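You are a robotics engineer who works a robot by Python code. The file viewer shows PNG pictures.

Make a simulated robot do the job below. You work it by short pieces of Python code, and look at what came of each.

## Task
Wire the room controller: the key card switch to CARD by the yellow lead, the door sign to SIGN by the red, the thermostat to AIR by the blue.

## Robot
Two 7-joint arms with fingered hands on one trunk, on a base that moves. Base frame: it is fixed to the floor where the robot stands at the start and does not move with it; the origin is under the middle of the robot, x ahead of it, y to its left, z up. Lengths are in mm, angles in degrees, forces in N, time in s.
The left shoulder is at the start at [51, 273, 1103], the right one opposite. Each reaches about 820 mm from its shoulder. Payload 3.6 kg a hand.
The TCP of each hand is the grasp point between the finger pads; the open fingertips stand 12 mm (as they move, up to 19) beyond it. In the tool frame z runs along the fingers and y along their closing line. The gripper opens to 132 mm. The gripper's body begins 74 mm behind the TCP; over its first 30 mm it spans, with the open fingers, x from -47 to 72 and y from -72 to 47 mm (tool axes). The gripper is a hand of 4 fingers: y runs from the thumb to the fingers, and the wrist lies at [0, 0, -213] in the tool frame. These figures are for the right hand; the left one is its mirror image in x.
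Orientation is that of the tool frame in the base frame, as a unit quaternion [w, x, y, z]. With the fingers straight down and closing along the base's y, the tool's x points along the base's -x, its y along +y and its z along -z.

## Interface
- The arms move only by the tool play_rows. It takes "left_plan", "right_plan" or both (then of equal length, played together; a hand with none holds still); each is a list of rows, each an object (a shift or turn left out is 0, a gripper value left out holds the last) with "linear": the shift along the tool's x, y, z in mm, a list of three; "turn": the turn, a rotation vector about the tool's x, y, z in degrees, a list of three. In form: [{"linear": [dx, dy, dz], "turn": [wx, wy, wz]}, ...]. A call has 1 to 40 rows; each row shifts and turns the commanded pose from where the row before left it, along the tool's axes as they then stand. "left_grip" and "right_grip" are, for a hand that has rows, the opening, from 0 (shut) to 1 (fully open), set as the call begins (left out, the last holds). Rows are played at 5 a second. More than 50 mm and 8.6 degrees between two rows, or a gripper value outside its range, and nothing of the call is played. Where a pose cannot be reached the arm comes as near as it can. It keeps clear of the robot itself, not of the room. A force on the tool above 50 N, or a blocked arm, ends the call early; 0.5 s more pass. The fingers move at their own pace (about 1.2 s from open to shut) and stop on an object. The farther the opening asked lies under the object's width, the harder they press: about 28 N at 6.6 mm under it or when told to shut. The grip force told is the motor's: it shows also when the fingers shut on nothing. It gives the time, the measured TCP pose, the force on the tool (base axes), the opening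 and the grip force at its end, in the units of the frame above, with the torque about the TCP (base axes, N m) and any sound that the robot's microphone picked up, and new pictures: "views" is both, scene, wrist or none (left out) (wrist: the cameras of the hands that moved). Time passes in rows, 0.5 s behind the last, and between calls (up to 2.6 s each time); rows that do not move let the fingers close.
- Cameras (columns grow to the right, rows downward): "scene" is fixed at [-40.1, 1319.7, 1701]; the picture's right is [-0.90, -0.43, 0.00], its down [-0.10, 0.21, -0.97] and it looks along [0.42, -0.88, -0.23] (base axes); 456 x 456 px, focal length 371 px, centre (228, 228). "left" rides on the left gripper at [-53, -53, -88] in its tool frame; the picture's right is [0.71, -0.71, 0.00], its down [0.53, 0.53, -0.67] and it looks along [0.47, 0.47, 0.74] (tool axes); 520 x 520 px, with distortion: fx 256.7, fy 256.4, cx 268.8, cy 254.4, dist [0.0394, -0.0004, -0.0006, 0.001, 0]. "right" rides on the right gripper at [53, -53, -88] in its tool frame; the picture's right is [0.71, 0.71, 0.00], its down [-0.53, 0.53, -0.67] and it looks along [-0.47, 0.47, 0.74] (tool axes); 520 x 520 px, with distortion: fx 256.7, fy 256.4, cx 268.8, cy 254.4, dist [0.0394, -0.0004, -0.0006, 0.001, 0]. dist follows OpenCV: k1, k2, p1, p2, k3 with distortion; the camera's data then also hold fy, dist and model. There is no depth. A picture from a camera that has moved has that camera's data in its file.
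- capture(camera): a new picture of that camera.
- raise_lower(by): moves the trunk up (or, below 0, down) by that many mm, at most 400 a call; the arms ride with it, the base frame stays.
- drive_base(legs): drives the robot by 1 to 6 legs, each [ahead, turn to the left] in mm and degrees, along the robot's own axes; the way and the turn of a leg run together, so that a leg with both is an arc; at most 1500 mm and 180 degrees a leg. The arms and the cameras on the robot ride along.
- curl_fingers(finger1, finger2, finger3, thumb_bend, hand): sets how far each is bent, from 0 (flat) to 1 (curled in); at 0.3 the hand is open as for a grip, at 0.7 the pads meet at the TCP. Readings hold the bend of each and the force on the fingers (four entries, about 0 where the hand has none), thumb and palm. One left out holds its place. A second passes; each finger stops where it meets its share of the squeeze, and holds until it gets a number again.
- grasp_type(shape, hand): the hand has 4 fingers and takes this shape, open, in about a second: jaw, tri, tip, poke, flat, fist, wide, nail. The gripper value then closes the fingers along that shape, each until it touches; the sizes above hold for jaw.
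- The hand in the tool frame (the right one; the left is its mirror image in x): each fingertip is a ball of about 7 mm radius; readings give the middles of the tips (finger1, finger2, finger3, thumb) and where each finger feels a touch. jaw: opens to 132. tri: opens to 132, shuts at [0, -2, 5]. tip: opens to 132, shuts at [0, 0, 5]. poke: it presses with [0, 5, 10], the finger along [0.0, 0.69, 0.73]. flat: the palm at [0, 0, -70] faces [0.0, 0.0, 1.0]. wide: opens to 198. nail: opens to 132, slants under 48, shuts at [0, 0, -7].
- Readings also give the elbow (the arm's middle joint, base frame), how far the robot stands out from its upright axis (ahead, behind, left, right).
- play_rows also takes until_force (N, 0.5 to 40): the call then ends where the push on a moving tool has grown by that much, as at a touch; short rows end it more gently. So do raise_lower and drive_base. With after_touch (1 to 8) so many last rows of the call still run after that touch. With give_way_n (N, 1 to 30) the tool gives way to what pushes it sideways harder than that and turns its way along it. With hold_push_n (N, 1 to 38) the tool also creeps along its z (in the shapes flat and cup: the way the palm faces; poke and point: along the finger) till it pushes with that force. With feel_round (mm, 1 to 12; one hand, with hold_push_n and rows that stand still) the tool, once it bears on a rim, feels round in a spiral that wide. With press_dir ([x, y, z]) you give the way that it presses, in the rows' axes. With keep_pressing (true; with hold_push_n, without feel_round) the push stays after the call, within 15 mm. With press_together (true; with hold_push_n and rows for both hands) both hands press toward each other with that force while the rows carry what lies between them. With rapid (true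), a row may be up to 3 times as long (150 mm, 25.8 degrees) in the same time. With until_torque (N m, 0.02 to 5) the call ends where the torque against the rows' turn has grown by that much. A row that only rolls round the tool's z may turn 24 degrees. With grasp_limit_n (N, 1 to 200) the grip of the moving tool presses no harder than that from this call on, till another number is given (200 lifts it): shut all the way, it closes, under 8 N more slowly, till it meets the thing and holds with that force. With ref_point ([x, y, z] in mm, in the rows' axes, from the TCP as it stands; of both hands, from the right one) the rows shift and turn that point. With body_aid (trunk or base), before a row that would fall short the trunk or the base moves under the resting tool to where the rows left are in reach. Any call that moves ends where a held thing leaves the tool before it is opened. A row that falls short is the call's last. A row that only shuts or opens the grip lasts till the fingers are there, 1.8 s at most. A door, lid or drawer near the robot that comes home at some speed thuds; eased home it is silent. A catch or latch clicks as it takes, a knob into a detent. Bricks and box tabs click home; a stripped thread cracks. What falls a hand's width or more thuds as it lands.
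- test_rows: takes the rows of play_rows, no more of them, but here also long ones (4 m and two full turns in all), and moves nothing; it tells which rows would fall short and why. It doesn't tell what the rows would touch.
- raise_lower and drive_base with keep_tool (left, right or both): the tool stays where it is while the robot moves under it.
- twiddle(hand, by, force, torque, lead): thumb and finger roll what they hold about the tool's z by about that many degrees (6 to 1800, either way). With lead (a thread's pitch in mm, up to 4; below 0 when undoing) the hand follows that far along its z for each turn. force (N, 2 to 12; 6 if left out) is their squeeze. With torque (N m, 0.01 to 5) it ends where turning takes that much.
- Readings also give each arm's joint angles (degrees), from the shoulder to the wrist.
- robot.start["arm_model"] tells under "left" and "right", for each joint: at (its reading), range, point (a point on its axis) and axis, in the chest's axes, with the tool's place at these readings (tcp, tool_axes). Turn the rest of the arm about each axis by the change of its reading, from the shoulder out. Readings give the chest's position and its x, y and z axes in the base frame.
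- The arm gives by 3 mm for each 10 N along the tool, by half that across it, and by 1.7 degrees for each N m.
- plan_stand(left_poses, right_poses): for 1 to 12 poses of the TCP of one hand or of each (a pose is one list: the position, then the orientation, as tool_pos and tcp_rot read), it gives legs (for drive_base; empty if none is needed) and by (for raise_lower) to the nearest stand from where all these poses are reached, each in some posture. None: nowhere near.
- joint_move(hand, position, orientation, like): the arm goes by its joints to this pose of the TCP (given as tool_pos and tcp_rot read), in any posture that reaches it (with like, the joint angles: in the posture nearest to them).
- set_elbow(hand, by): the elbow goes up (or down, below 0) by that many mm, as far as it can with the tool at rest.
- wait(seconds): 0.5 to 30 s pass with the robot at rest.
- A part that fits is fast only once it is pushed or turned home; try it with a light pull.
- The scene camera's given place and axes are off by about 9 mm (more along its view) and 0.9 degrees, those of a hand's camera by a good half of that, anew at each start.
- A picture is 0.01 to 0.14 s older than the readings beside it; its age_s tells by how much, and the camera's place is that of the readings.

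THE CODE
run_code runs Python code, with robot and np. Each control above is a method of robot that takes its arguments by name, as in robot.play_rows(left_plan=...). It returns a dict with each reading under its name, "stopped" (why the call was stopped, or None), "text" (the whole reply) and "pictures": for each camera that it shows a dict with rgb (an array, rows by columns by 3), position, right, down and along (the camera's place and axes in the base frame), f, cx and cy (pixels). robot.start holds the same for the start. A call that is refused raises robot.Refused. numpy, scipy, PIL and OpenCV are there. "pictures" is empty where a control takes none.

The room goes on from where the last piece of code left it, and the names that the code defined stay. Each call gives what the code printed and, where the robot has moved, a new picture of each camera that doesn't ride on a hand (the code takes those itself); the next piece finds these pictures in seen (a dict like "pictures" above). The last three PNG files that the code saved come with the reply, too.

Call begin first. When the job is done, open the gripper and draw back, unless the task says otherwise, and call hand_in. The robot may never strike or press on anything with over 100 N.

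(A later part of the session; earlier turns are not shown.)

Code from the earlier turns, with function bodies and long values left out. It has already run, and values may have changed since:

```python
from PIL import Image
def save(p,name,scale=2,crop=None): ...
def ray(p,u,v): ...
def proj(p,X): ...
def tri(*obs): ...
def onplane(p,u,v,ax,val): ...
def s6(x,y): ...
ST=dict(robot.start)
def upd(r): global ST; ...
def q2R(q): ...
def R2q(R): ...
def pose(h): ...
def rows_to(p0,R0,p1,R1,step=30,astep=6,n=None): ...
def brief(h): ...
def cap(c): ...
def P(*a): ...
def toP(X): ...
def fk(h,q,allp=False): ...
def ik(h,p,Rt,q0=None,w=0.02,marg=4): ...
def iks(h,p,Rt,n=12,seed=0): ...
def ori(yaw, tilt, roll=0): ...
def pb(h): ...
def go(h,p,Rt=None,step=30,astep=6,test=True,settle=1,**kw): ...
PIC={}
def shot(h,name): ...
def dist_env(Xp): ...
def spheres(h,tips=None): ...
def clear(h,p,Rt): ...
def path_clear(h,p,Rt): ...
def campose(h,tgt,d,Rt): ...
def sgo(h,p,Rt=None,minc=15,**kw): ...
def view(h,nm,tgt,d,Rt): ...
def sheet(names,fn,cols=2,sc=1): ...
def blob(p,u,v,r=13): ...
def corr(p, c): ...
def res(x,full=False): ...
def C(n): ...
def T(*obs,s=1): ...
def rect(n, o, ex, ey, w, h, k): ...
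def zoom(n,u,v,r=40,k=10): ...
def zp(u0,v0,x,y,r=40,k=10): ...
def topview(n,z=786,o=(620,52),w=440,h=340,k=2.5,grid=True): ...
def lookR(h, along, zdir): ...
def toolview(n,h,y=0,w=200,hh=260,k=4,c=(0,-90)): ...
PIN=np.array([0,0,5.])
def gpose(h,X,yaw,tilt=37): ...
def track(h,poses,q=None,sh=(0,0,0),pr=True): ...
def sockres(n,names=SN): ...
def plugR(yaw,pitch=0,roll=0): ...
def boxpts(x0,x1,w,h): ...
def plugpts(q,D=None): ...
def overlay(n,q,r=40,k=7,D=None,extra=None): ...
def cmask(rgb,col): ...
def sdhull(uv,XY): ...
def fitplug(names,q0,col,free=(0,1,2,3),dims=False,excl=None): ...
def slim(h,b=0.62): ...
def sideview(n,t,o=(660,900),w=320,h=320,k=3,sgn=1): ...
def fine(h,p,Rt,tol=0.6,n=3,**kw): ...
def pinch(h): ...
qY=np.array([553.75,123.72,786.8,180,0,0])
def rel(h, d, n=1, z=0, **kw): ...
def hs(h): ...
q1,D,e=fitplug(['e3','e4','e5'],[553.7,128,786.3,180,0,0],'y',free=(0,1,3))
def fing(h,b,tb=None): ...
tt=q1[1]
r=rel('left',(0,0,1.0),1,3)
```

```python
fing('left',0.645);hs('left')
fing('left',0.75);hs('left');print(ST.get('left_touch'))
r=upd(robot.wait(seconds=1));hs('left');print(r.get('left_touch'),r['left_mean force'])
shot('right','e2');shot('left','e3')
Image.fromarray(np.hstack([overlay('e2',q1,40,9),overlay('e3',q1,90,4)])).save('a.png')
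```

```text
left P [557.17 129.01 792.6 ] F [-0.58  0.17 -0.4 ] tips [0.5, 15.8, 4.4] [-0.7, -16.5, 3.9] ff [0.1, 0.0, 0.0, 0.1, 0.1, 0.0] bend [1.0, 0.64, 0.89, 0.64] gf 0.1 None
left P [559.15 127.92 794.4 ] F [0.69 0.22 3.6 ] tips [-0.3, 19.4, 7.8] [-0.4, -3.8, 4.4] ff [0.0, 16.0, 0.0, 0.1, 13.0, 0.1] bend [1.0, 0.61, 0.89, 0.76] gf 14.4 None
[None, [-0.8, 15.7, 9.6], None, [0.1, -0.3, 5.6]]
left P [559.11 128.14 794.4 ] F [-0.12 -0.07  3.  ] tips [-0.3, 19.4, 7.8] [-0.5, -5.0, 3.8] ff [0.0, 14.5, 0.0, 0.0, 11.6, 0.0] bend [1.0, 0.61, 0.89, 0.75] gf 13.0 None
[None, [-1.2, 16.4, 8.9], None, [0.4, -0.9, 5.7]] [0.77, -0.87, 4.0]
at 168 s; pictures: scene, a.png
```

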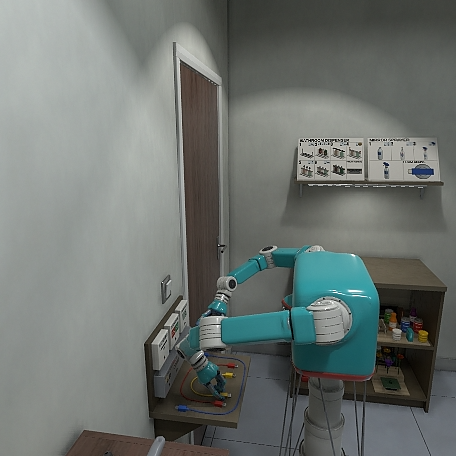

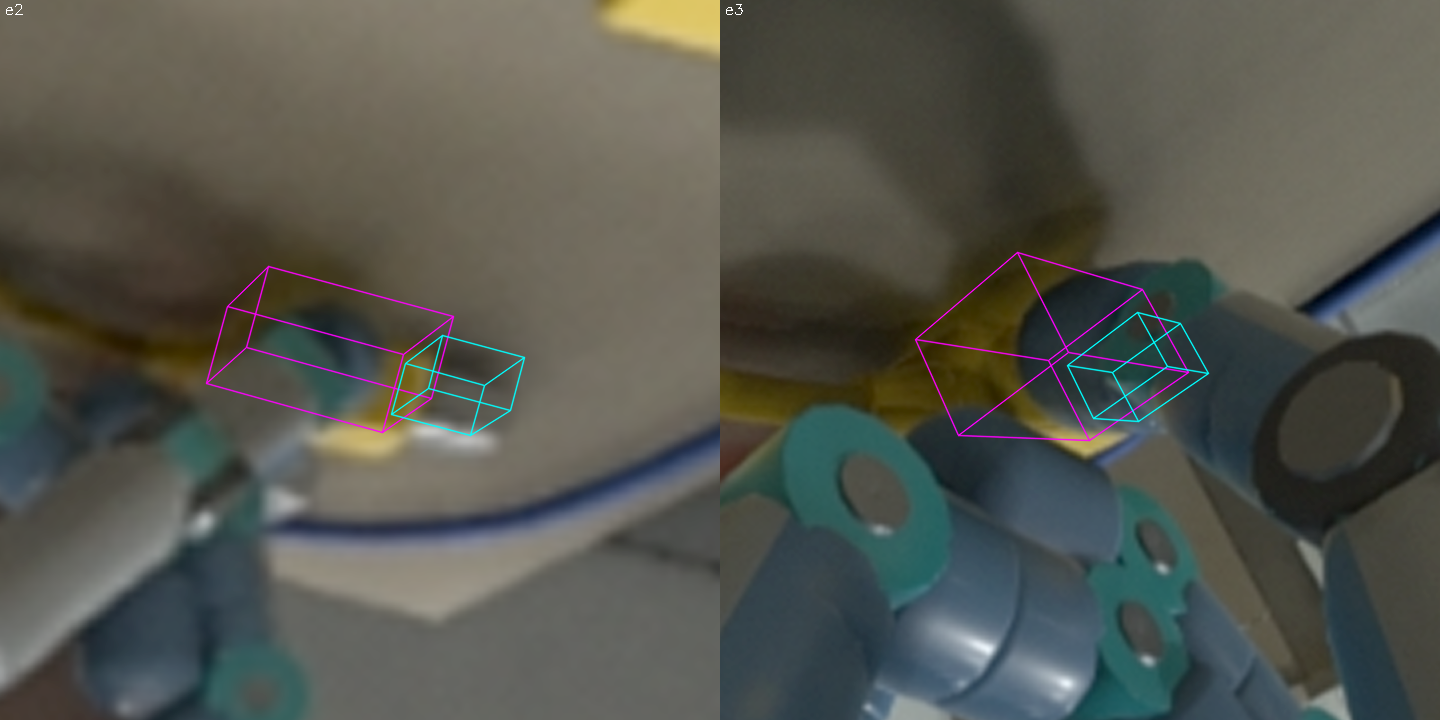

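```python
rel('left',(-10,0,40),5,3);hs('left');print(ST['left_touch'])
def inhand(h,loc):
    p,Rt=pose(h);return toP(p+Rt@np.array(loc,float))
c=inhand('left',(0,7,6));print(c)
Rt=lookR('right',(0.5,1,-0.3),(0.6,-0.2,-1));p=campose('right',P(c),210,Rt);print(toP(p),path_clear('right',p,Rt),ik('right',p,Rt))
shot('right','e2');shot('left','e3')
q2=np.r_[c+[-2,0,-2],180,0,0]
Image.fromarray(np.hstack([overlay('e2',q2,40,9),overlay('e3',q2,90,4)])).save('a.png')
```

```text
left P [547.12 128.8  832.2 ] F [ 0.85  0.07 -1.  ] tips [0.1, 19.9, 8.8] [0.0, -3.6, 2.5] ff [0.0, 10.6, 0.1, 0.1, 10.7, 0.1] bend [1.0, 0.61, 0.89, 0.76] gf 10.7 None
[None, [-0.4, 17.0, 7.2], None, [-0.1, -0.2, 4.7]]
[543.6  135.8  827.33]
[504.02  52.87 849.36] 14.367536647344416 (array([ 30.46,  21.51, -73.22, 126.13,  -1.69, -85.56, -38.97]), np.float64(0.02971614766413518))
at 170 s; pictures: scene, a.png
```

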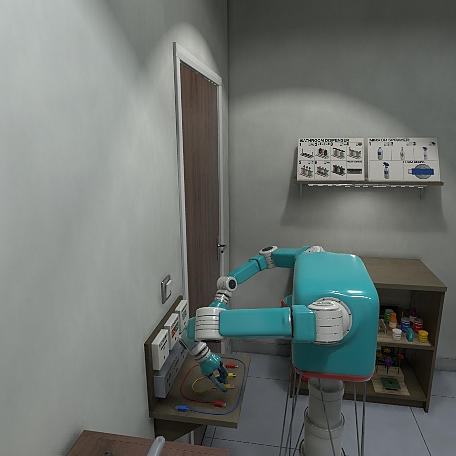

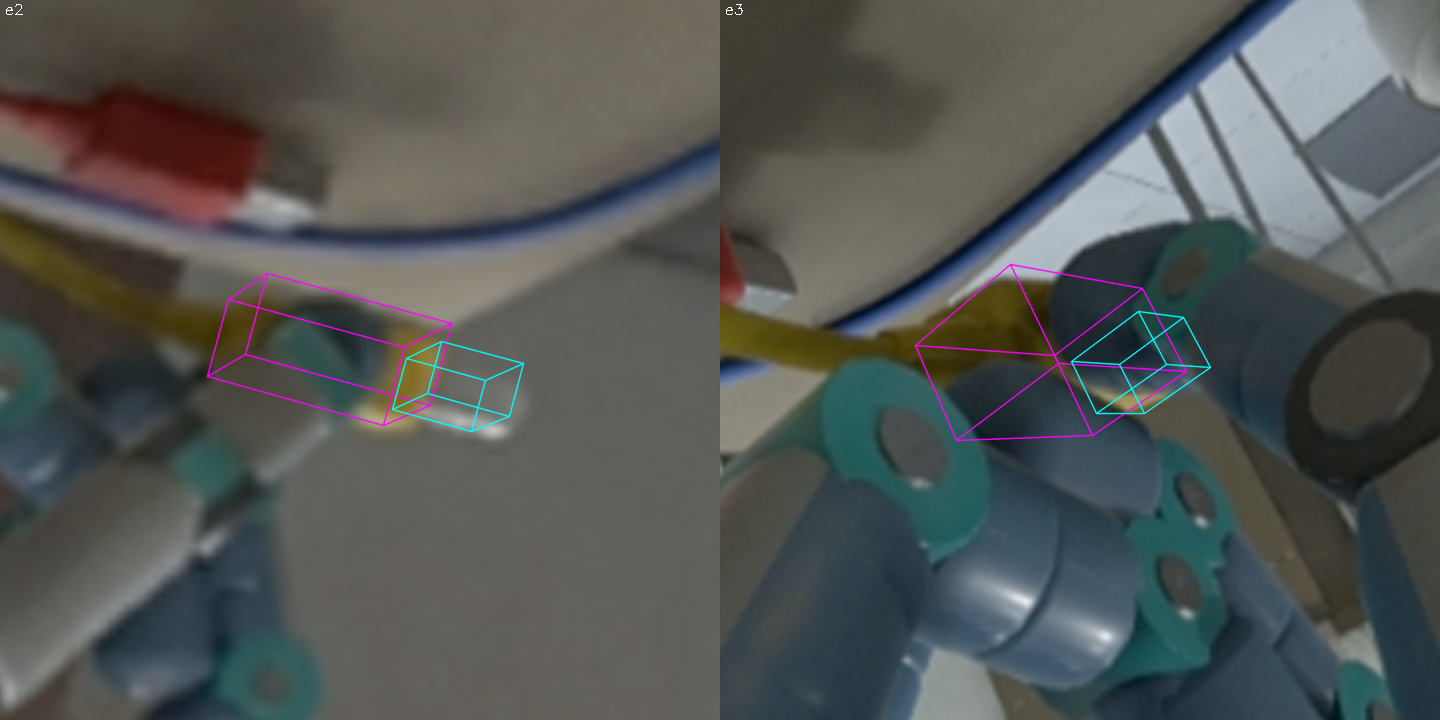

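```python
r=rel('left',(6,-6,-33),6,2,until_force=3);hs('left')
for f2,tb in [(0.8,0.72),(0.8,0.70),(0.8,0.68)]:
    fing('left',f2,tb);hs('left');print(ST['left_touch'])
r=upd(robot.wait(seconds=1));hs('left')
shot('right','e2');shot('left','e3')
c=inhand('left',(0,0,5));q2=np.r_[c+[-2,0,-2],180,0,0]
Image.fromarray(np.hstack([overlay('e2',q2,40,9),overlay('e3',q2,90,4)])).save('a.png')
```

```text
left P [552.32 123.03 799.7 ] F [ 0.53 -0.67 -0.6 ] tips [0.1, 19.9, 8.8] [0.3, -3.5, 3.6] ff [0.1, 10.6, 0.0, 0.0, 10.5, 0.1] bend [1.0, 0.6, 0.89, 0.77] gf 10.5 None
left P [552.54 123.07 800.  ] F [-0.03 -0.1  -0.8 ] tips [0.5, 7.0, 3.8] [-0.3, -19.0, 9.3] ff [0.0, 2.6, 0.0, 0.0, 2.6, 0.0] bend [1.0, 0.7, 0.89, 0.32] gf 2.4 None
[None, [-0.3, 2.3, 5.7], None, [-0.4, -13.3, 8.8]]
left P [552.54 123.07 800.  ] F [-0.19  0.06  0.1 ] tips [0.5, -4.9, -3.0] [0.1, -34.0, 10.0] ff [0.1, 0.1, 0.1, 0.1, 0.0, 0.0] bend [1.0, 0.78, 0.89, 0.32] gf 0.1 None
[None, [-0.3, 2.3, 5.7], None, [-0.4, -13.3, 8.8]]
left P [552.51 122.97 800.  ] F [-0.54 -0.05  0.5 ] tips [0.9, -4.7, -5.3] [0.1, -12.2, 3.9] ff [0.0, 0.0, 0.1, 0.1, 0.1, 0.1] bend [1.0, 0.78, 0.89, 0.33] gf 0.2 None
[None, [-0.3, 2.3, 5.7], None, [-0.4, -13.3, 8.8]]
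left P [552.54 123.07 800.  ] F [-0.6  0.8 -0.1] tips [0.9, -4.7, -5.3] [0.1, -12.2, 3.9] ff [0.0, 0.1, 0.1, 0.1, 0.0, 0.1] bend [1.0, 0.78, 0.89, 0.33] gf 0.0 None
at 175 s; pictures: scene, a.png
```

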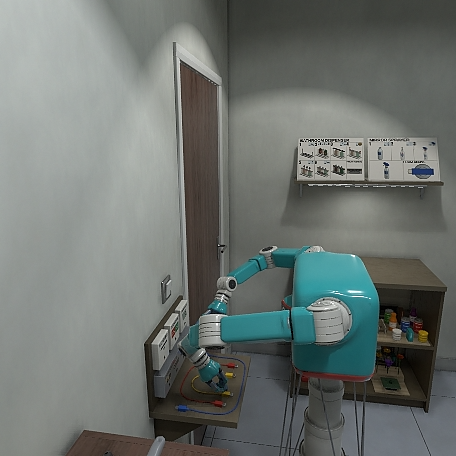

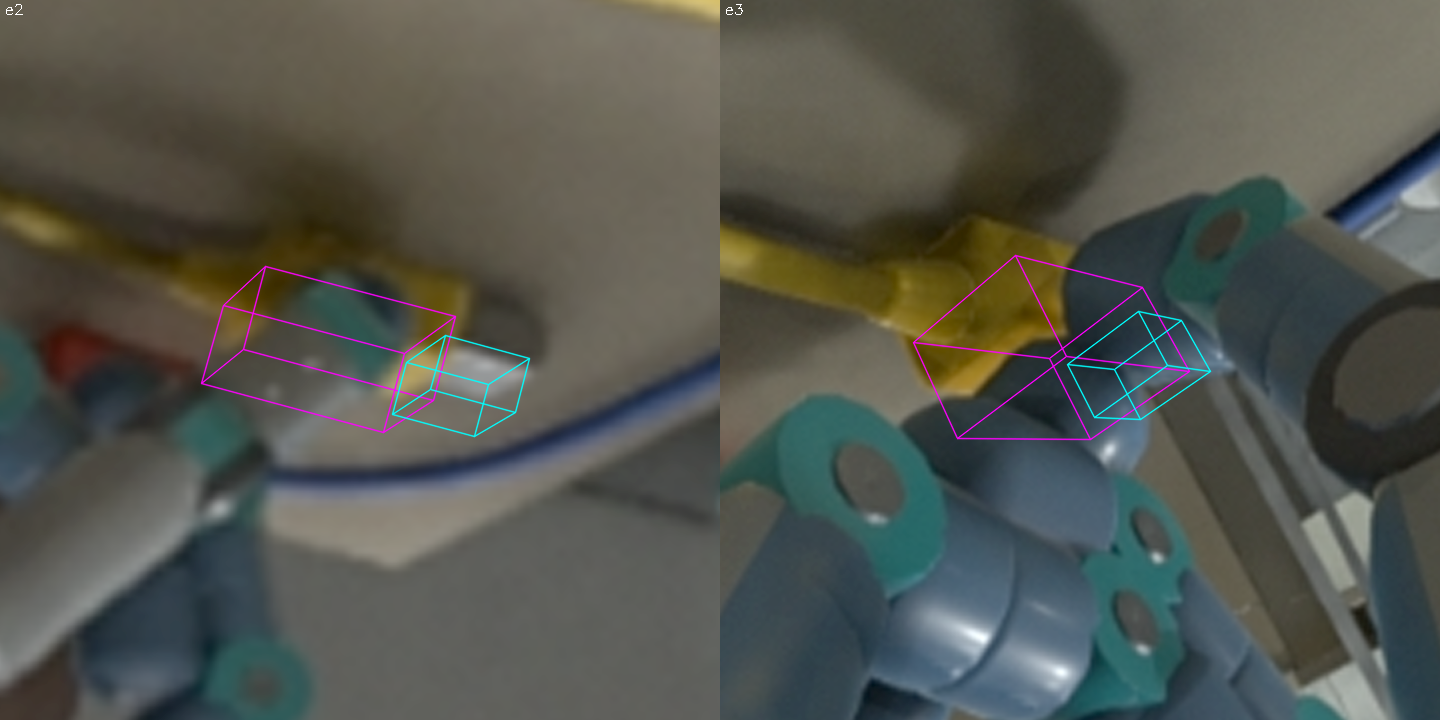

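```python
rel('left',(-4,0,18),2,2)
fing('left',0.55);fing('left',0.615);hs('left')
shot('right','e4');shot('left','e5')
rel('left',(-6,6,10),2,2);shot('left','e3')
q1,D,e=fitplug(['e3','e4','e5'],[551,122,786.3,180,0,0],'y',free=(0,1,3));q1,D,e=fitplug(['e3','e4','e5'],q1,'y',free=(0,1,3));print(q1,e)
Image.fromarray(np.hstack([overlay(n,q1,45,6) for n in ['e3','e4','e5']])).save('a.png')
```

```text
left P [549.94 123.82 819.3 ] F [-0.29  0.08  0.  ] tips [-0.5, 21.6, 5.8] [0.2, -16.2, -2.4] ff [0.1, 0.1, 0.1, 0.0, 0.1, 0.1] bend [1.0, 0.61, 0.89, 0.61] gf 0.1 None
[546.66 125.44 786.3  177.51   0.     0.  ] 0.20626972822680642
at 180 s; pictures: scene, a.png
```

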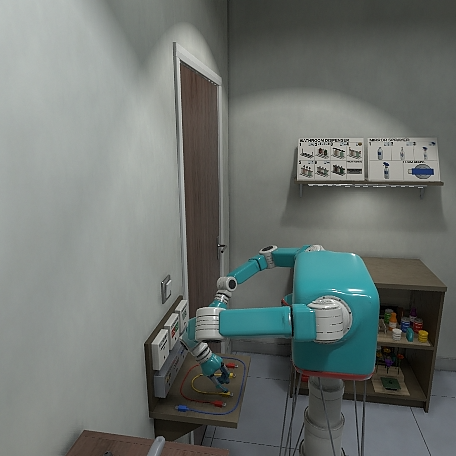

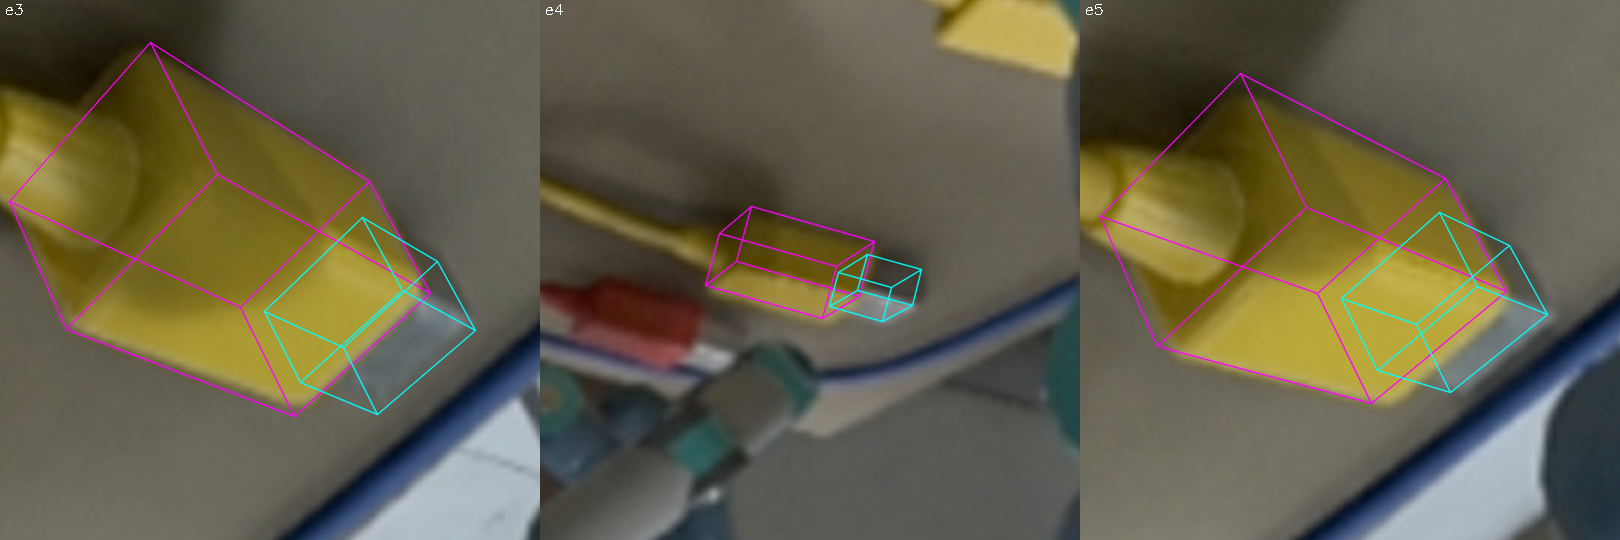

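```python
go('left',*gpose('left',(545,125,880),180,30),step=15);pb('left')
def ft(h,tag=''):
    print(tag,ST[h+'_fingertips'],ST[h+'_bend'],ST[h+'_finger forces'])
upd(robot.grasp_type(shape='jaw',hand='left'));ft('left','jaw')
upd(robot.curl_fingers(thumb_bend=1,hand='left'));ft('left','thumb1')
upd(robot.curl_fingers(thumb_bend=1,hand='left'));ft('left','thumb1')
upd(robot.curl_fingers(finger2=1,hand='left'));ft('left','f2')
for b in [0.5,0.62,0.65,0.7,0.75]:
    upd(robot.curl_fingers(finger1=b,finger3=b,hand='left'));ft('left',b)
shot('left','e3');shot('right','e2');sheet(['e3','e2'],'a.png',2,1.5)
```

```text
left P [547.92 125.45 882.5 ] z [-0.5, -0.0, -0.87] x [-0.87, -0.0, 0.5] F [ 0.71 -0.41 -0.1 ] w 37.2 J [94, 26, -109, 83, 132, -69, 147] elb [ 547.  341. 1230.] None
jaw [[-71.8, 0.5, 5.6], [0.2, 71.4, 5.3], [71.0, 0.6, 5.6], [-0.3, -72.5, 5.0]] [0.31, 0.3, 0.31, 0.32] [0.0, 0.1, 0.0, 0.0, 0.1, 0.0]
thumb1 [[-71.3, -0.3, 4.9], [0.2, 71.4, 5.3], [73.2, 0.1, 4.7], [1.0, 18.2, -26.1]] [0.3, 0.3, 0.3, 0.89] [0.0, 0.0, 0.0, 0.1, 0.0, 0.1]
thumb1 [[-71.3, -0.3, 4.9], [0.2, 71.4, 5.3], [73.2, 0.1, 4.7], [-0.3, 22.6, -34.5]] [0.3, 0.3, 0.3, 1.0] [0.0, 0.0, 0.1, 0.0, 0.1, 0.1]
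f2 [[-71.3, -0.3, 4.9], [-0.4, 18.9, 6.4], [73.2, 0.1, 4.7], [0.5, 22.6, -32.4]] [0.3, 0.62, 0.3, 1.0] [0.1, 0.0, 0.0, 0.1, 0.1, 0.1]
0.5 [[-43.1, 0.2, 7.0], [-0.5, -5.3, -14.8], [46.0, 0.3, 7.4], [0.0, 21.7, -36.4]] [0.48, 0.83, 0.46, 1.0] [0.1, 0.0, 0.1, 0.0, 0.1, 0.1]
0.62 [[-20.9, -0.4, 5.5], [-0.4, -5.9, -22.5], [20.3, -0.7, 4.9], [0.1, 22.9, -36.9]] [0.62, 0.87, 0.62, 1.0] [0.0, 0.0, 0.1, 0.0, 0.1, 0.0]
0.65 [[-15.0, 0.0, 4.7], [-0.5, -6.4, -23.0], [15.4, 0.0, 4.3], [0.1, 23.3, -38.3]] [0.65, 0.87, 0.65, 1.0] [0.1, 0.0, 0.0, 0.1, 0.1, 0.0]
0.7 [[-6.4, -0.6, 5.6], [-0.5, -6.4, -23.0], [7.1, -0.4, 4.6], [0.1, 23.3, -38.3]] [0.7, 0.87, 0.7, 1.0] [0.1, 0.0, 0.0, 0.1, 0.0, 0.0]
0.75 [[-5.2, 0.0, 3.5], [0.1, -6.0, -22.0], [3.3, -0.2, 3.2], [0.1, 23.3, -38.3]] [0.71, 0.87, 0.72, 1.0] [0.0, 0.0, 0.0, 0.0, 0.0, 0.0]
at 191 s; pictures: scene, a.png
```

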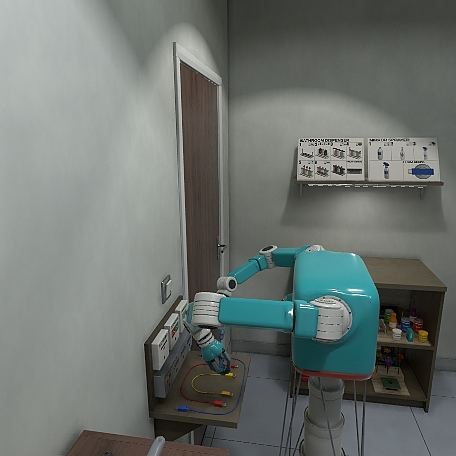

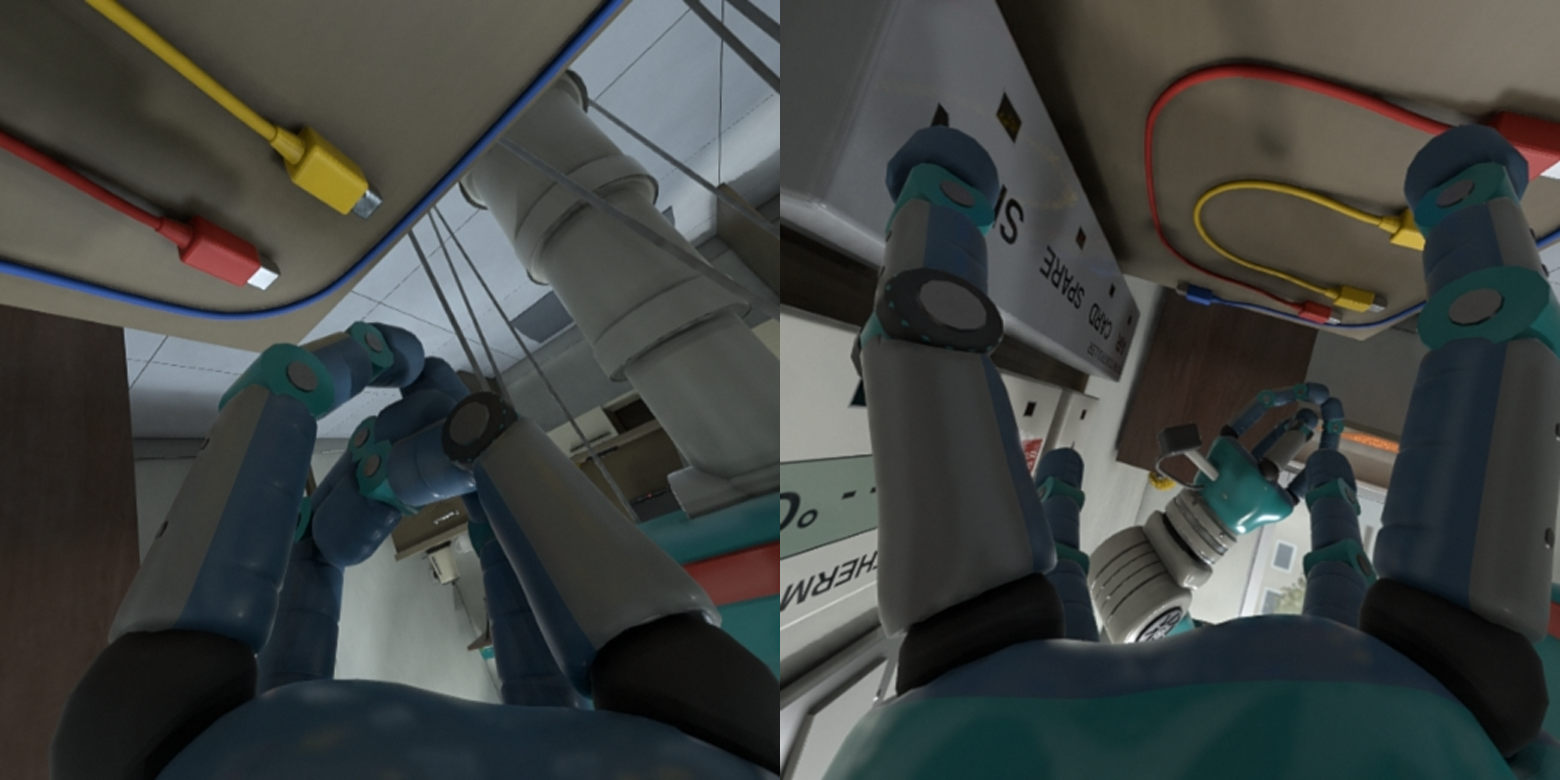

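```python
upd(robot.curl_fingers(finger1=0.3,finger3=0.3,hand='left'));upd(robot.curl_fingers(finger2=0.3,hand='left'));upd(robot.curl_fingers(finger2=0.3,hand='left'))
upd(robot.grasp_type(shape='jaw',hand='left'));upd(robot.wait(seconds=1));ft('left')
slim('left',0.615);upd(robot.wait(seconds=0.5));ft('left')
q1,D,e=fitplug(['e3','e2'],q1,'y',free=(0,1,3));print(q1,e)
def land(h,X,yaw,tilt,gp=None):
    gp=gp or gpose
    fine(h,*gp(h,(X[0],X[1],806),yaw,tilt));hs(h)
    r=go(h,*gp(h,(X[0],X[1],790.5),yaw,tilt),step=4,until_force=2,settle=2);hs(h)
    for i in range(8):
        if max(ST[h+'_finger forces'])>0.5 or r['stopped']: break
        r=rel(h,(0,0,-0.6),1,3)
        print(toP(r[h+'_tool_pos']),r.get(h+'_mean force'),r[h+'_finger forces'])
    r=rel(h,(0,0,1.0),1,3);hs(h);print(r[h+'_mean force'])
land('left',(q1[0]+3,q1[1]),q1[3],36)
fing('left',0.645);hs('left')
for b in (0.665,0.68):
    fing('left',b);hs('left')
```

```text
[[-73.7, 0.5, 5.0], [-0.6, 72.9, 5.2], [73.4, 0.0, 5.1], [0.1, -73.3, 4.8]] [0.3, 0.3, 0.3, 0.3] [0.1, 0.0, 0.1, 0.0, 0.0, 0.0]
[[16.5, -0.2, -41.3], [-0.6, 21.7, 5.5], [-11.9, 0.4, -22.5], [-0.1, -19.9, 3.8]] [1.0, 0.61, 0.89, 0.61]
 [[16.4, 0.2, -41.6], [-0.6, 21.7, 5.5], [-11.9, 0.4, -22.5], [-0.1, -19.9, 3.8]] [1.0, 0.61, 0.89, 0.61] [0.0, 0.0, 0.0, 0.1, 0.0, 0.0]
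[546.06 125.49 786.3  178.99   0.     0.  ] 0.11395619326300348
left P [552.63 127.   811.3 ] F [-0.21 -0.36 -0.7 ] tips [-0.6, 21.7, 5.5] [-0.1, -19.9, 3.8] ff [0.1, 0.1, 0.0, 0.0, 0.0, 0.0] bend [1.0, 0.61, 0.89, 0.61] gf 0.1 None
left P [551.5  124.51 793.1 ] F [ 0.13 -0.98  0.7 ] tips [-0.6, 21.7, 5.5] [-0.1, -19.9, 3.8] ff [0.1, 0.1, 0.0, 0.1, 0.0, 0.0] bend [1.0, 0.61, 0.89, 0.61] gf 0.2 None
[551.84 124.62 793.3 ] [-0.05, -0.07, 0.24] [0.0, 0.0, 0.0, 0.0, 0.0, 0.0]
[551.69 124.46 792.6 ] [-0.1, 0.24, 0.43] [0.0, 0.3, 0.1, 0.1, 0.1, 0.0]
[551.94 124.59 792.3 ] [-0.06, 0.1, 0.43] [0.1, 0.1, 0.0, 0.1, 0.0, 0.0]
[553.27 125.25 793.4 ] [-0.01, -0.37, 2.08] [0.0, 3.2, 0.0, 0.0, 0.0, 0.0]
left P [552.31 126.25 792.  ] F [0.8 0.6 2. ] tips [0.3, 22.4, 4.7] [-0.1, -19.9, 3.8] ff [0.1, 2.9, 0.1, 0.0, 0.0, 0.0] bend [1.0, 0.61, 0.89, 0.61] gf 1.0 None
[0.17, -0.45, 2.03]
left P [551.09 124.53 792.8 ] F [0.88 0.89 0.4 ] tips [0.6, 20.4, 5.2] [0.9, -9.2, -2.1] ff [0.1, 1.5, 0.0, 0.1, 0.1, 0.0] bend [1.0, 0.62, 0.89, 0.66] gf 0.8 None
left P [550.97 124.14 793.8 ] F [-0.13 -1.52  3.8 ] tips [0.6, 16.6, 6.7] [-0.1, -5.2, -8.7] ff [0.0, 11.1, 0.1, 0.1, 8.7, 0.0] bend [1.0, 0.63, 0.89, 0.87] gf 9.1 None
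left P [551.77 124.02 792.5 ] F [-0.31 -1.06  2.9 ] tips [0.4, 7.3, 6.2] [0.0, -18.9, 5.7] ff [0.0, 2.7, 0.0, 0.1, 4.1, 0.1] bend [1.0, 0.69, 0.89, 0.64] gf 3.6 None
at 218 s; pictures: scene
```

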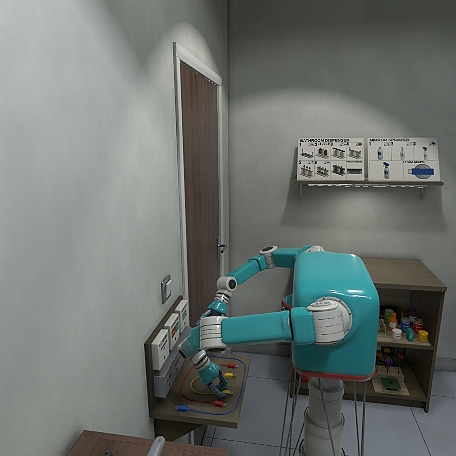

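```python
fing('left',0.6);hs('left')
rel('left',(0,0,12),2,1);hs('left')
go('left',*gpose('left',(548,125,880),180,30),step=15);pb('left')
upd(robot.curl_fingers(finger2=0.3,thumb_bend=0.3,finger3=0.3,hand='left'))
upd(robot.grasp_type(shape='jaw',hand='left'));upd(robot.wait(seconds=1));ft('left')
shot('left','e3');shot('right','e2');sheet(['e3','e2'],'a.png',2,1.5)
```

```text
left P [552.69 126.46 793.5 ] F [-0.08 -0.29  1.  ] tips [-0.1, 22.8, 5.5] [-0.8, -13.2, 2.5] ff [0.0, 2.1, 0.1, 0.0, 0.1, 0.1] bend [1.0, 0.6, 0.89, 0.65] gf 0.9 None
left P [551.35 125.08 805.2 ] F [-0.11  0.34  0.2 ] tips [-0.1, 22.8, 5.5] [0.6, -21.9, 3.7] ff [0.0, 0.1, 0.1, 0.0, 0.1, 0.0] bend [1.0, 0.6, 0.89, 0.6] gf 0.1 None
left P [552.88 125.68 883.3 ] z [-0.51, -0.01, -0.86] x [-0.86, -0.0, 0.51] F [-0.03  0.63  0.4 ] w 36.8 J [93, 25, -110, 80, 132, -69, 145] elb [ 546.  336. 1229.] None
 [[-73.2, 0.2, 5.3], [0.2, 73.2, 5.0], [72.8, -0.3, 4.9], [0.2, -73.0, 5.0]] [0.3, 0.3, 0.3, 0.3] [0.0, 0.0, 0.0, 0.1, 0.0, 0.0]
at 225 s; pictures: scene, a.png
```

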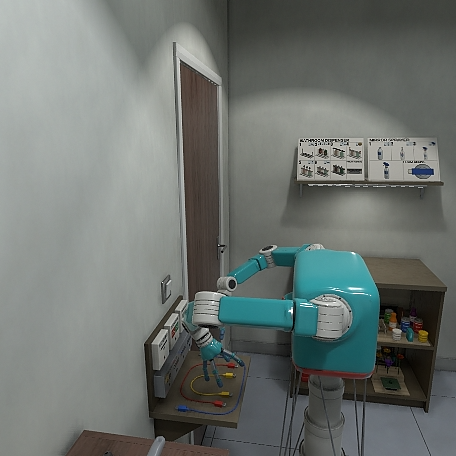

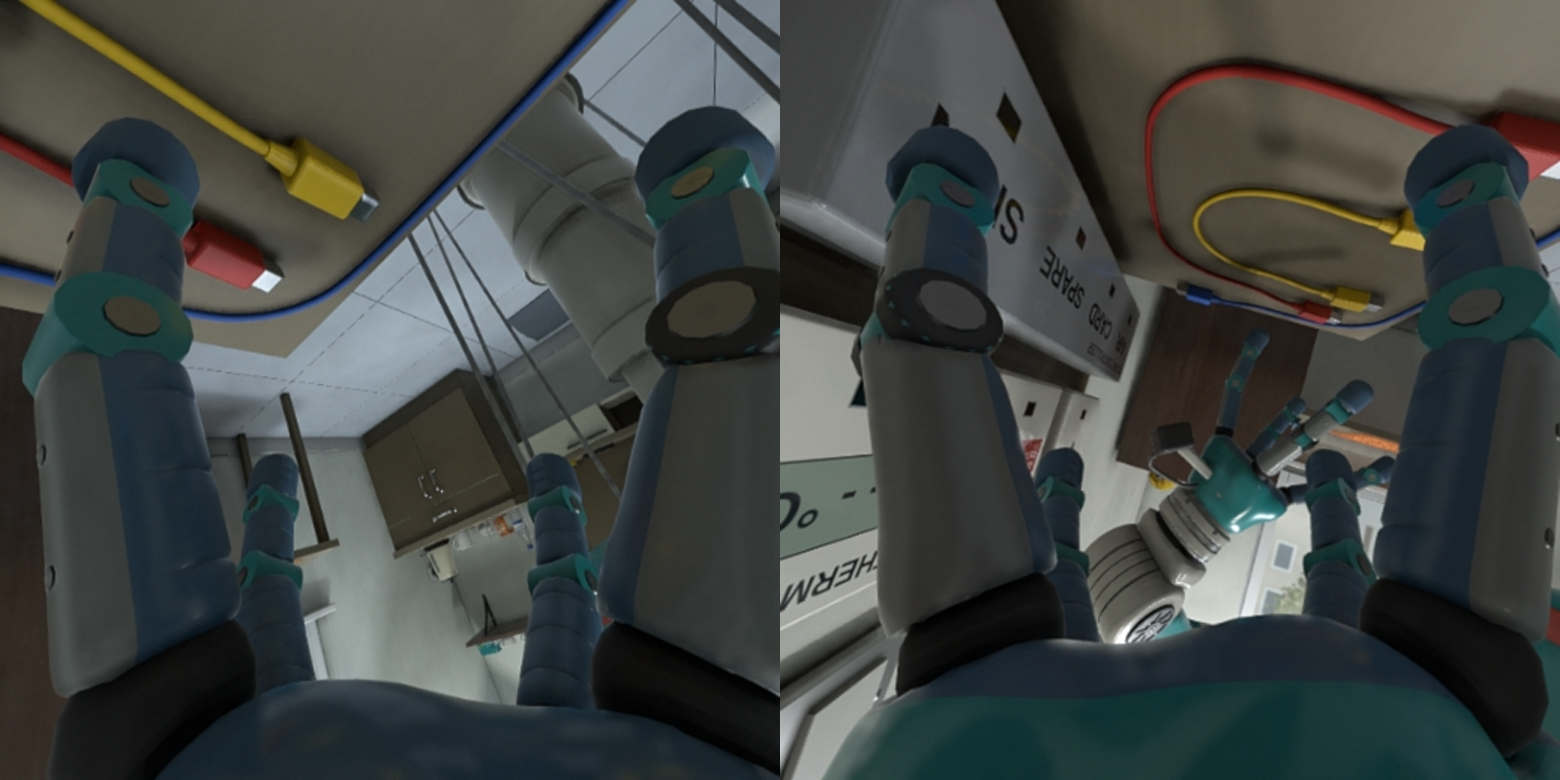

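```python
def slim2(h,b=0.615):
    upd(robot.curl_fingers(thumb_bend=1,hand=h));upd(robot.curl_fingers(thumb_bend=1,hand=h))
    upd(robot.curl_fingers(finger2=1,hand=h));upd(robot.curl_fingers(finger1=0.5,finger3=0.5,hand=h))
    upd(robot.curl_fingers(finger1=b,finger3=b,hand=h));upd(robot.wait(seconds=0.5));ft(h)
def fing2(h,b,b3=None): return upd(robot.curl_fingers(finger1=b,finger3=b if b3 is None else b3,hand=h))
def gp2(h,X,yaw,tilt=36):
    Rt=ori(yaw,tilt,270);return P(X)-Rt@PIN,Rt
def hs(h):
    print(h,'P',toP(ST[h+'_tool_pos']),'F',toP(ST[h+'_ft_force']),'tips',ST[h+'_fingertips'][0],ST[h+'_fingertips'][2],'ff',ST[h+'_finger forces'],'bend',ST[h+'_bend'],'gf',ST[h+'_grip_force'],ST['stopped'])
q1,D,e=fitplug(['e3','e2'],q1,'y',free=(0,1,3));q1,D,e=fitplug(['e3','e2'],q1,'y',free=(0,1,3));print(q1,e)
slim2('left')
go('left',*gp2('left',(548,125,870),180,30),step=15);pb('left')
go('left',*gp2('left',(548,125,830),180,36),step=15,settle=2);pb('left')
shot('left','e5');shot('right','e4');save(PIC['e5'],'a.png',1.5)
Image.fromarray(sideview('e4',125,(580,850),160,160,6)).save('b.png')
```

```text
[547.77 129.07 786.3  184.37   0.     0.  ] 0.10549903527376507
 [[-21.9, 0.1, 5.2], [-0.4, -6.0, -21.6], [22.8, 0.0, 4.2], [0.2, 22.7, -38.4]] [0.61, 0.87, 0.61, 1.0] [0.1, 0.0, 0.0, 0.1, 0.1, 0.1]
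left P [548.29 123.88 874.2 ] z [-0.49, 0.0, -0.87] x [-0.0, 1.0, 0.0] F [-0.37  0.52  0.2 ] w 38.5 J [83, 27, -96, 81, 118, -77, 62] elb [ 544.  361. 1183.] None
left P [550.84 125.12 832.7 ] z [-0.59, -0.0, -0.8] x [-0.0, 1.0, -0.0] F [-0.77  0.22 -0.2 ] w 38.6 J [77, 21, -96, 67, 120, -82, 53] elb [ 537.  344. 1139.] None
at 236 s; pictures: scene, a.png, b.png
```

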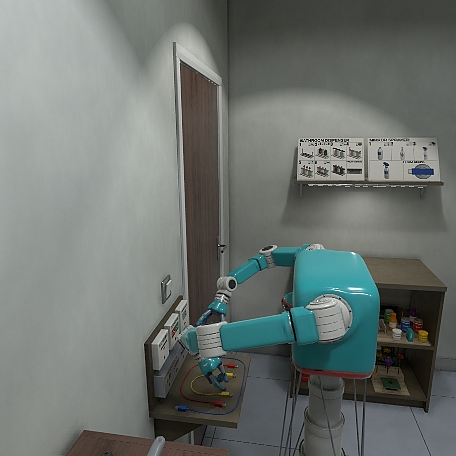

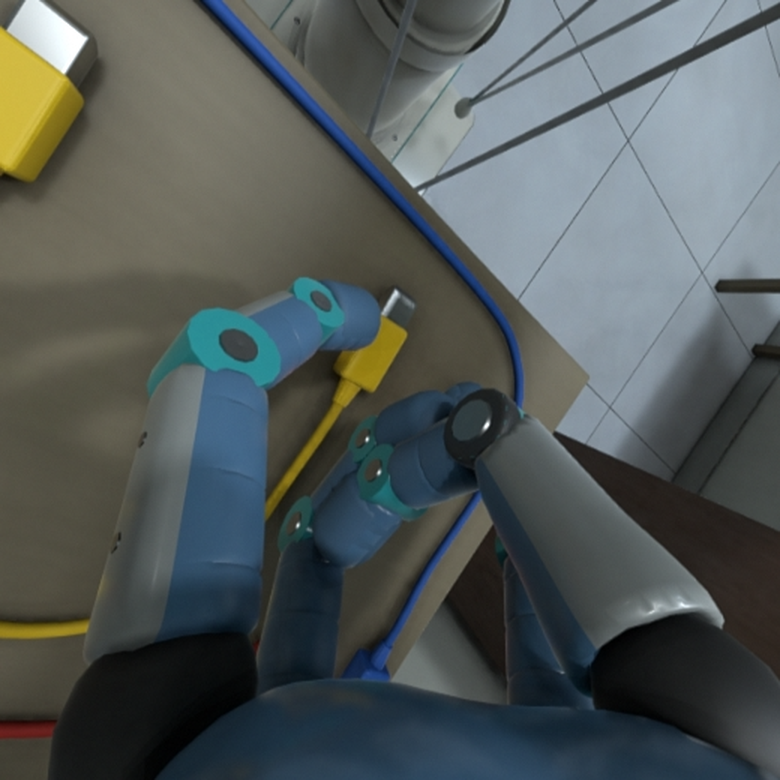

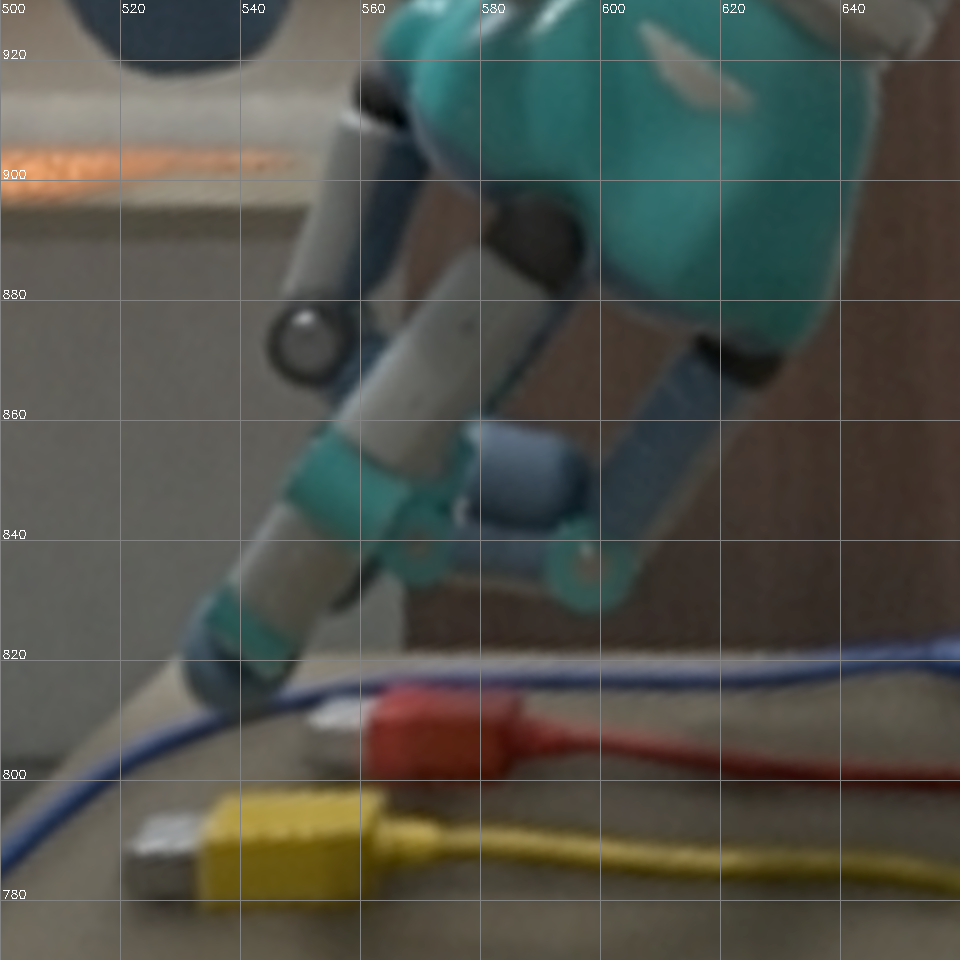

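```python
def land(h,X,yaw,tilt,zt=793.3):
    fine(h,*gp2(h,(X[0],X[1],806),yaw,tilt));hs(h)
    r=go(h,*gp2(h,(X[0],X[1],790.8),yaw,tilt),step=4,until_force=2,settle=2);hs(h)
    for i in range(8):
        if max(ST[h+'_finger forces'])>0.28 or r['stopped']: break
        r=rel(h,(0,0,-0.6),1,3)
        print(toP(r[h+'_tool_pos']),r.get(h+'_mean force'),r[h+'_finger forces'])
    for i in range(4):
        r=rel(h,(0,0,1.0 if i==0 else 0.6),1,3);hs(h);print(r[h+'_mean force'])
        if max(ST[h+'_finger forces'])<0.25: break
d=plugR(q1[3])[:,0]
land('left',q1[:3]-3*d,q1[3],35)
shot('left','e3');shot('right','e2')
Image.fromarray(np.hstack([overlay('e5',q1,40,6),overlay('e2',q1,40,6),overlay('e3',q1,60,4)])).save('a.png')
```

```text
left P [554.22 129.24 809.6 ] F [0.42 1.44 0.2 ] tips [-21.9, 0.1, 5.2] [22.8, 0.0, 4.2] ff [0.0, 0.0, 0.0, 0.0, 0.0, 0.1] bend [0.61, 0.87, 0.61, 1.0] gf 0.1 None
left P [553.6  128.17 795.9 ] F [ 0.3   0.33 -0.6 ] tips [-21.9, 0.1, 5.2] [22.8, 0.0, 4.2] ff [0.0, 0.1, 0.0, 0.0, 0.0, 0.0] bend [0.61, 0.87, 0.61, 1.0] gf 0.0 None
[553.16 128.82 795.1 ] [0.13, -0.2, 0.04] [0.0, 0.0, 0.1, 0.0, 0.0, 0.1]
[553.11 128.63 795.2 ] [0.05, 0.14, 0.13] [0.1, 0.0, 0.0, 0.0, 0.0, 0.0]
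[552.73 128.42 793.1 ] [-0.27, -0.16, 0.13] [0.1, 0.1, 0.0, 0.0, 0.0, 0.1]
[554.25 128.61 792.6 ] [-0.2, 0.04, 0.04] [0.1, 0.0, 0.0, 0.0, 0.0, 0.0]
[554.25 128.61 792.5 ] [-0.1, -0.36, -0.19] [0.0, 0.0, 0.0, 0.0, 0.1, 0.0]
[554.25 128.61 792.5 ] [0.08, 0.19, 0.22] [0.0, 0.0, 0.1, 0.0, 0.1, 0.0]
[553.71 129.29 794.1 ] [0.18, -0.68, 1.82] [2.3, 0.0, 0.0, 0.0, 0.1, 0.0]
left P [553.44 129.05 794.3 ] F [0.53 1.1  0.  ] tips [-20.8, 0.2, 5.2] [22.8, 0.0, 4.2] ff [0.4, 0.0, 0.0, 0.0, 0.0, 0.0] bend [0.62, 0.88, 0.61, 1.0] gf 0.5 None
[-0.07, 0.31, 0.75]
left P [553.53 129.02 794.2 ] F [ 0.29 -0.08 -0.1 ] tips [-22.1, 0.0, 4.8] [20.9, -0.7, 5.1] ff [0.1, 0.1, 0.0, 0.0, 0.1, 0.0] bend [0.61, 0.88, 0.61, 1.0] gf 0.2 None
[0.09, 0.02, 0.56]
at 250 s; pictures: scene, a.png
```

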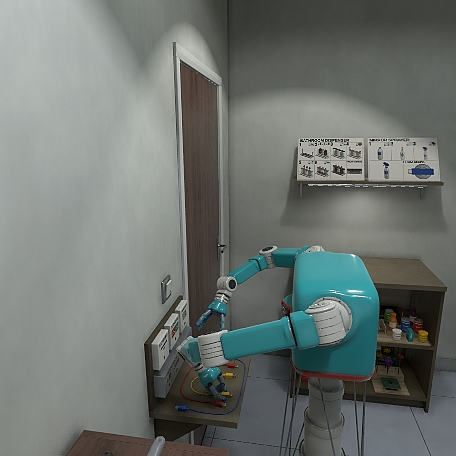

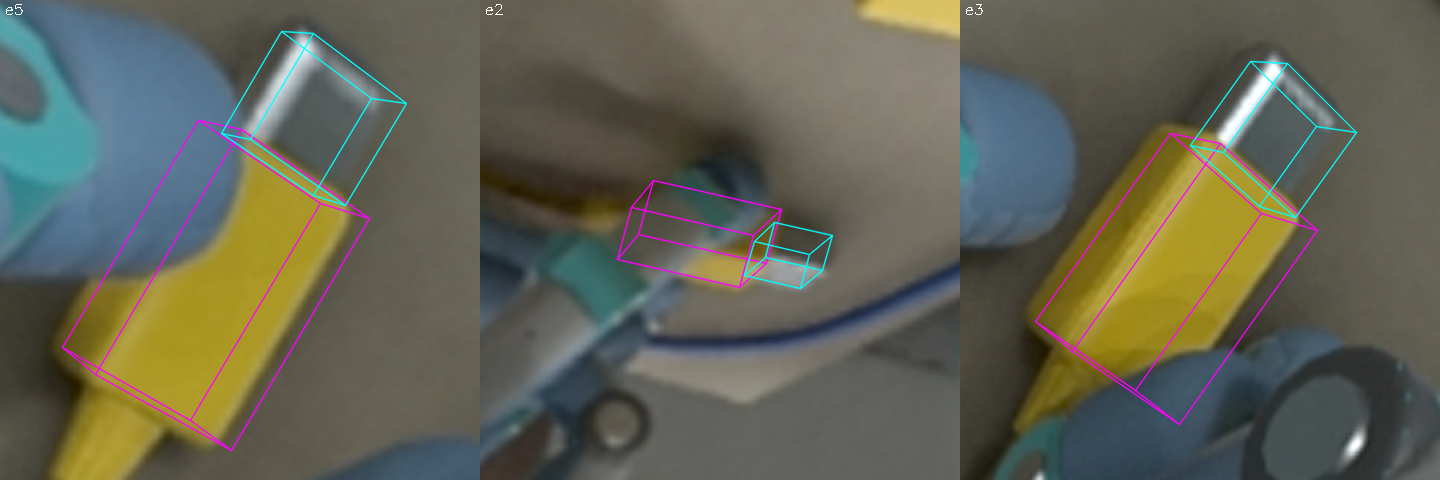

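```python
q2=q1.copy();q2[5]=90;q2[2]=788.5
q2,D,e=fitplug(['e3','e5'],q2,'y',free=(0,1,3));print(q2,e)
im=np.hstack([overlay('e5',q2,40,6),overlay('e2',q2,40,6),overlay('e3',q2,60,4)])
fing2('left',0.655);hs('left')
fing2('left',0.8);hs('left');print(ST['left_touch'])
r=upd(robot.wait(seconds=1));hs('left');print(r['left_mean force'])
shot('left','e6');shot('right','e7')
Image.fromarray(np.vstack([im,np.hstack([overlay('e6',q2,40,6),overlay('e7',q2,40,6),overlay('e6',q2,60,4)])])).save('a.png')
```

```text
[548.25 125.88 788.5  180.36   0.    90.  ] 0.4451626279960741
left P [553.44 129.05 794.1 ] F [ 0.11 -0.34  0.1 ] tips [-17.7, -0.1, 5.4] [13.4, -0.3, 4.4] ff [0.2, 0.0, 0.0, 0.0, 0.0, 0.0] bend [0.63, 0.87, 0.67, 1.0] gf 0.0 None
left P [553.44 129.05 794.1 ] F [ 0.23 -0.28 -0.3 ] tips [-13.4, -0.2, 5.2] [10.2, -0.5, 3.1] ff [9.0, 0.1, 8.8, 0.1, 0.0, 0.1] bend [0.66, 0.87, 0.69, 1.0] gf 8.8 None
[[-10.2, 0.5, 4.8], None, [6.2, -0.8, 2.8], None]
left P [553.44 129.05 794.1 ] F [ 0.66 -0.61  0.  ] tips [-13.4, -0.2, 5.2] [10.2, -0.5, 3.1] ff [8.9, 0.0, 8.7, 0.0, 0.0, 0.0] bend [0.66, 0.87, 0.69, 1.0] gf 9.1 None
[0.14, 0.23, 0.04]
at 254 s; pictures: scene, a.png
```

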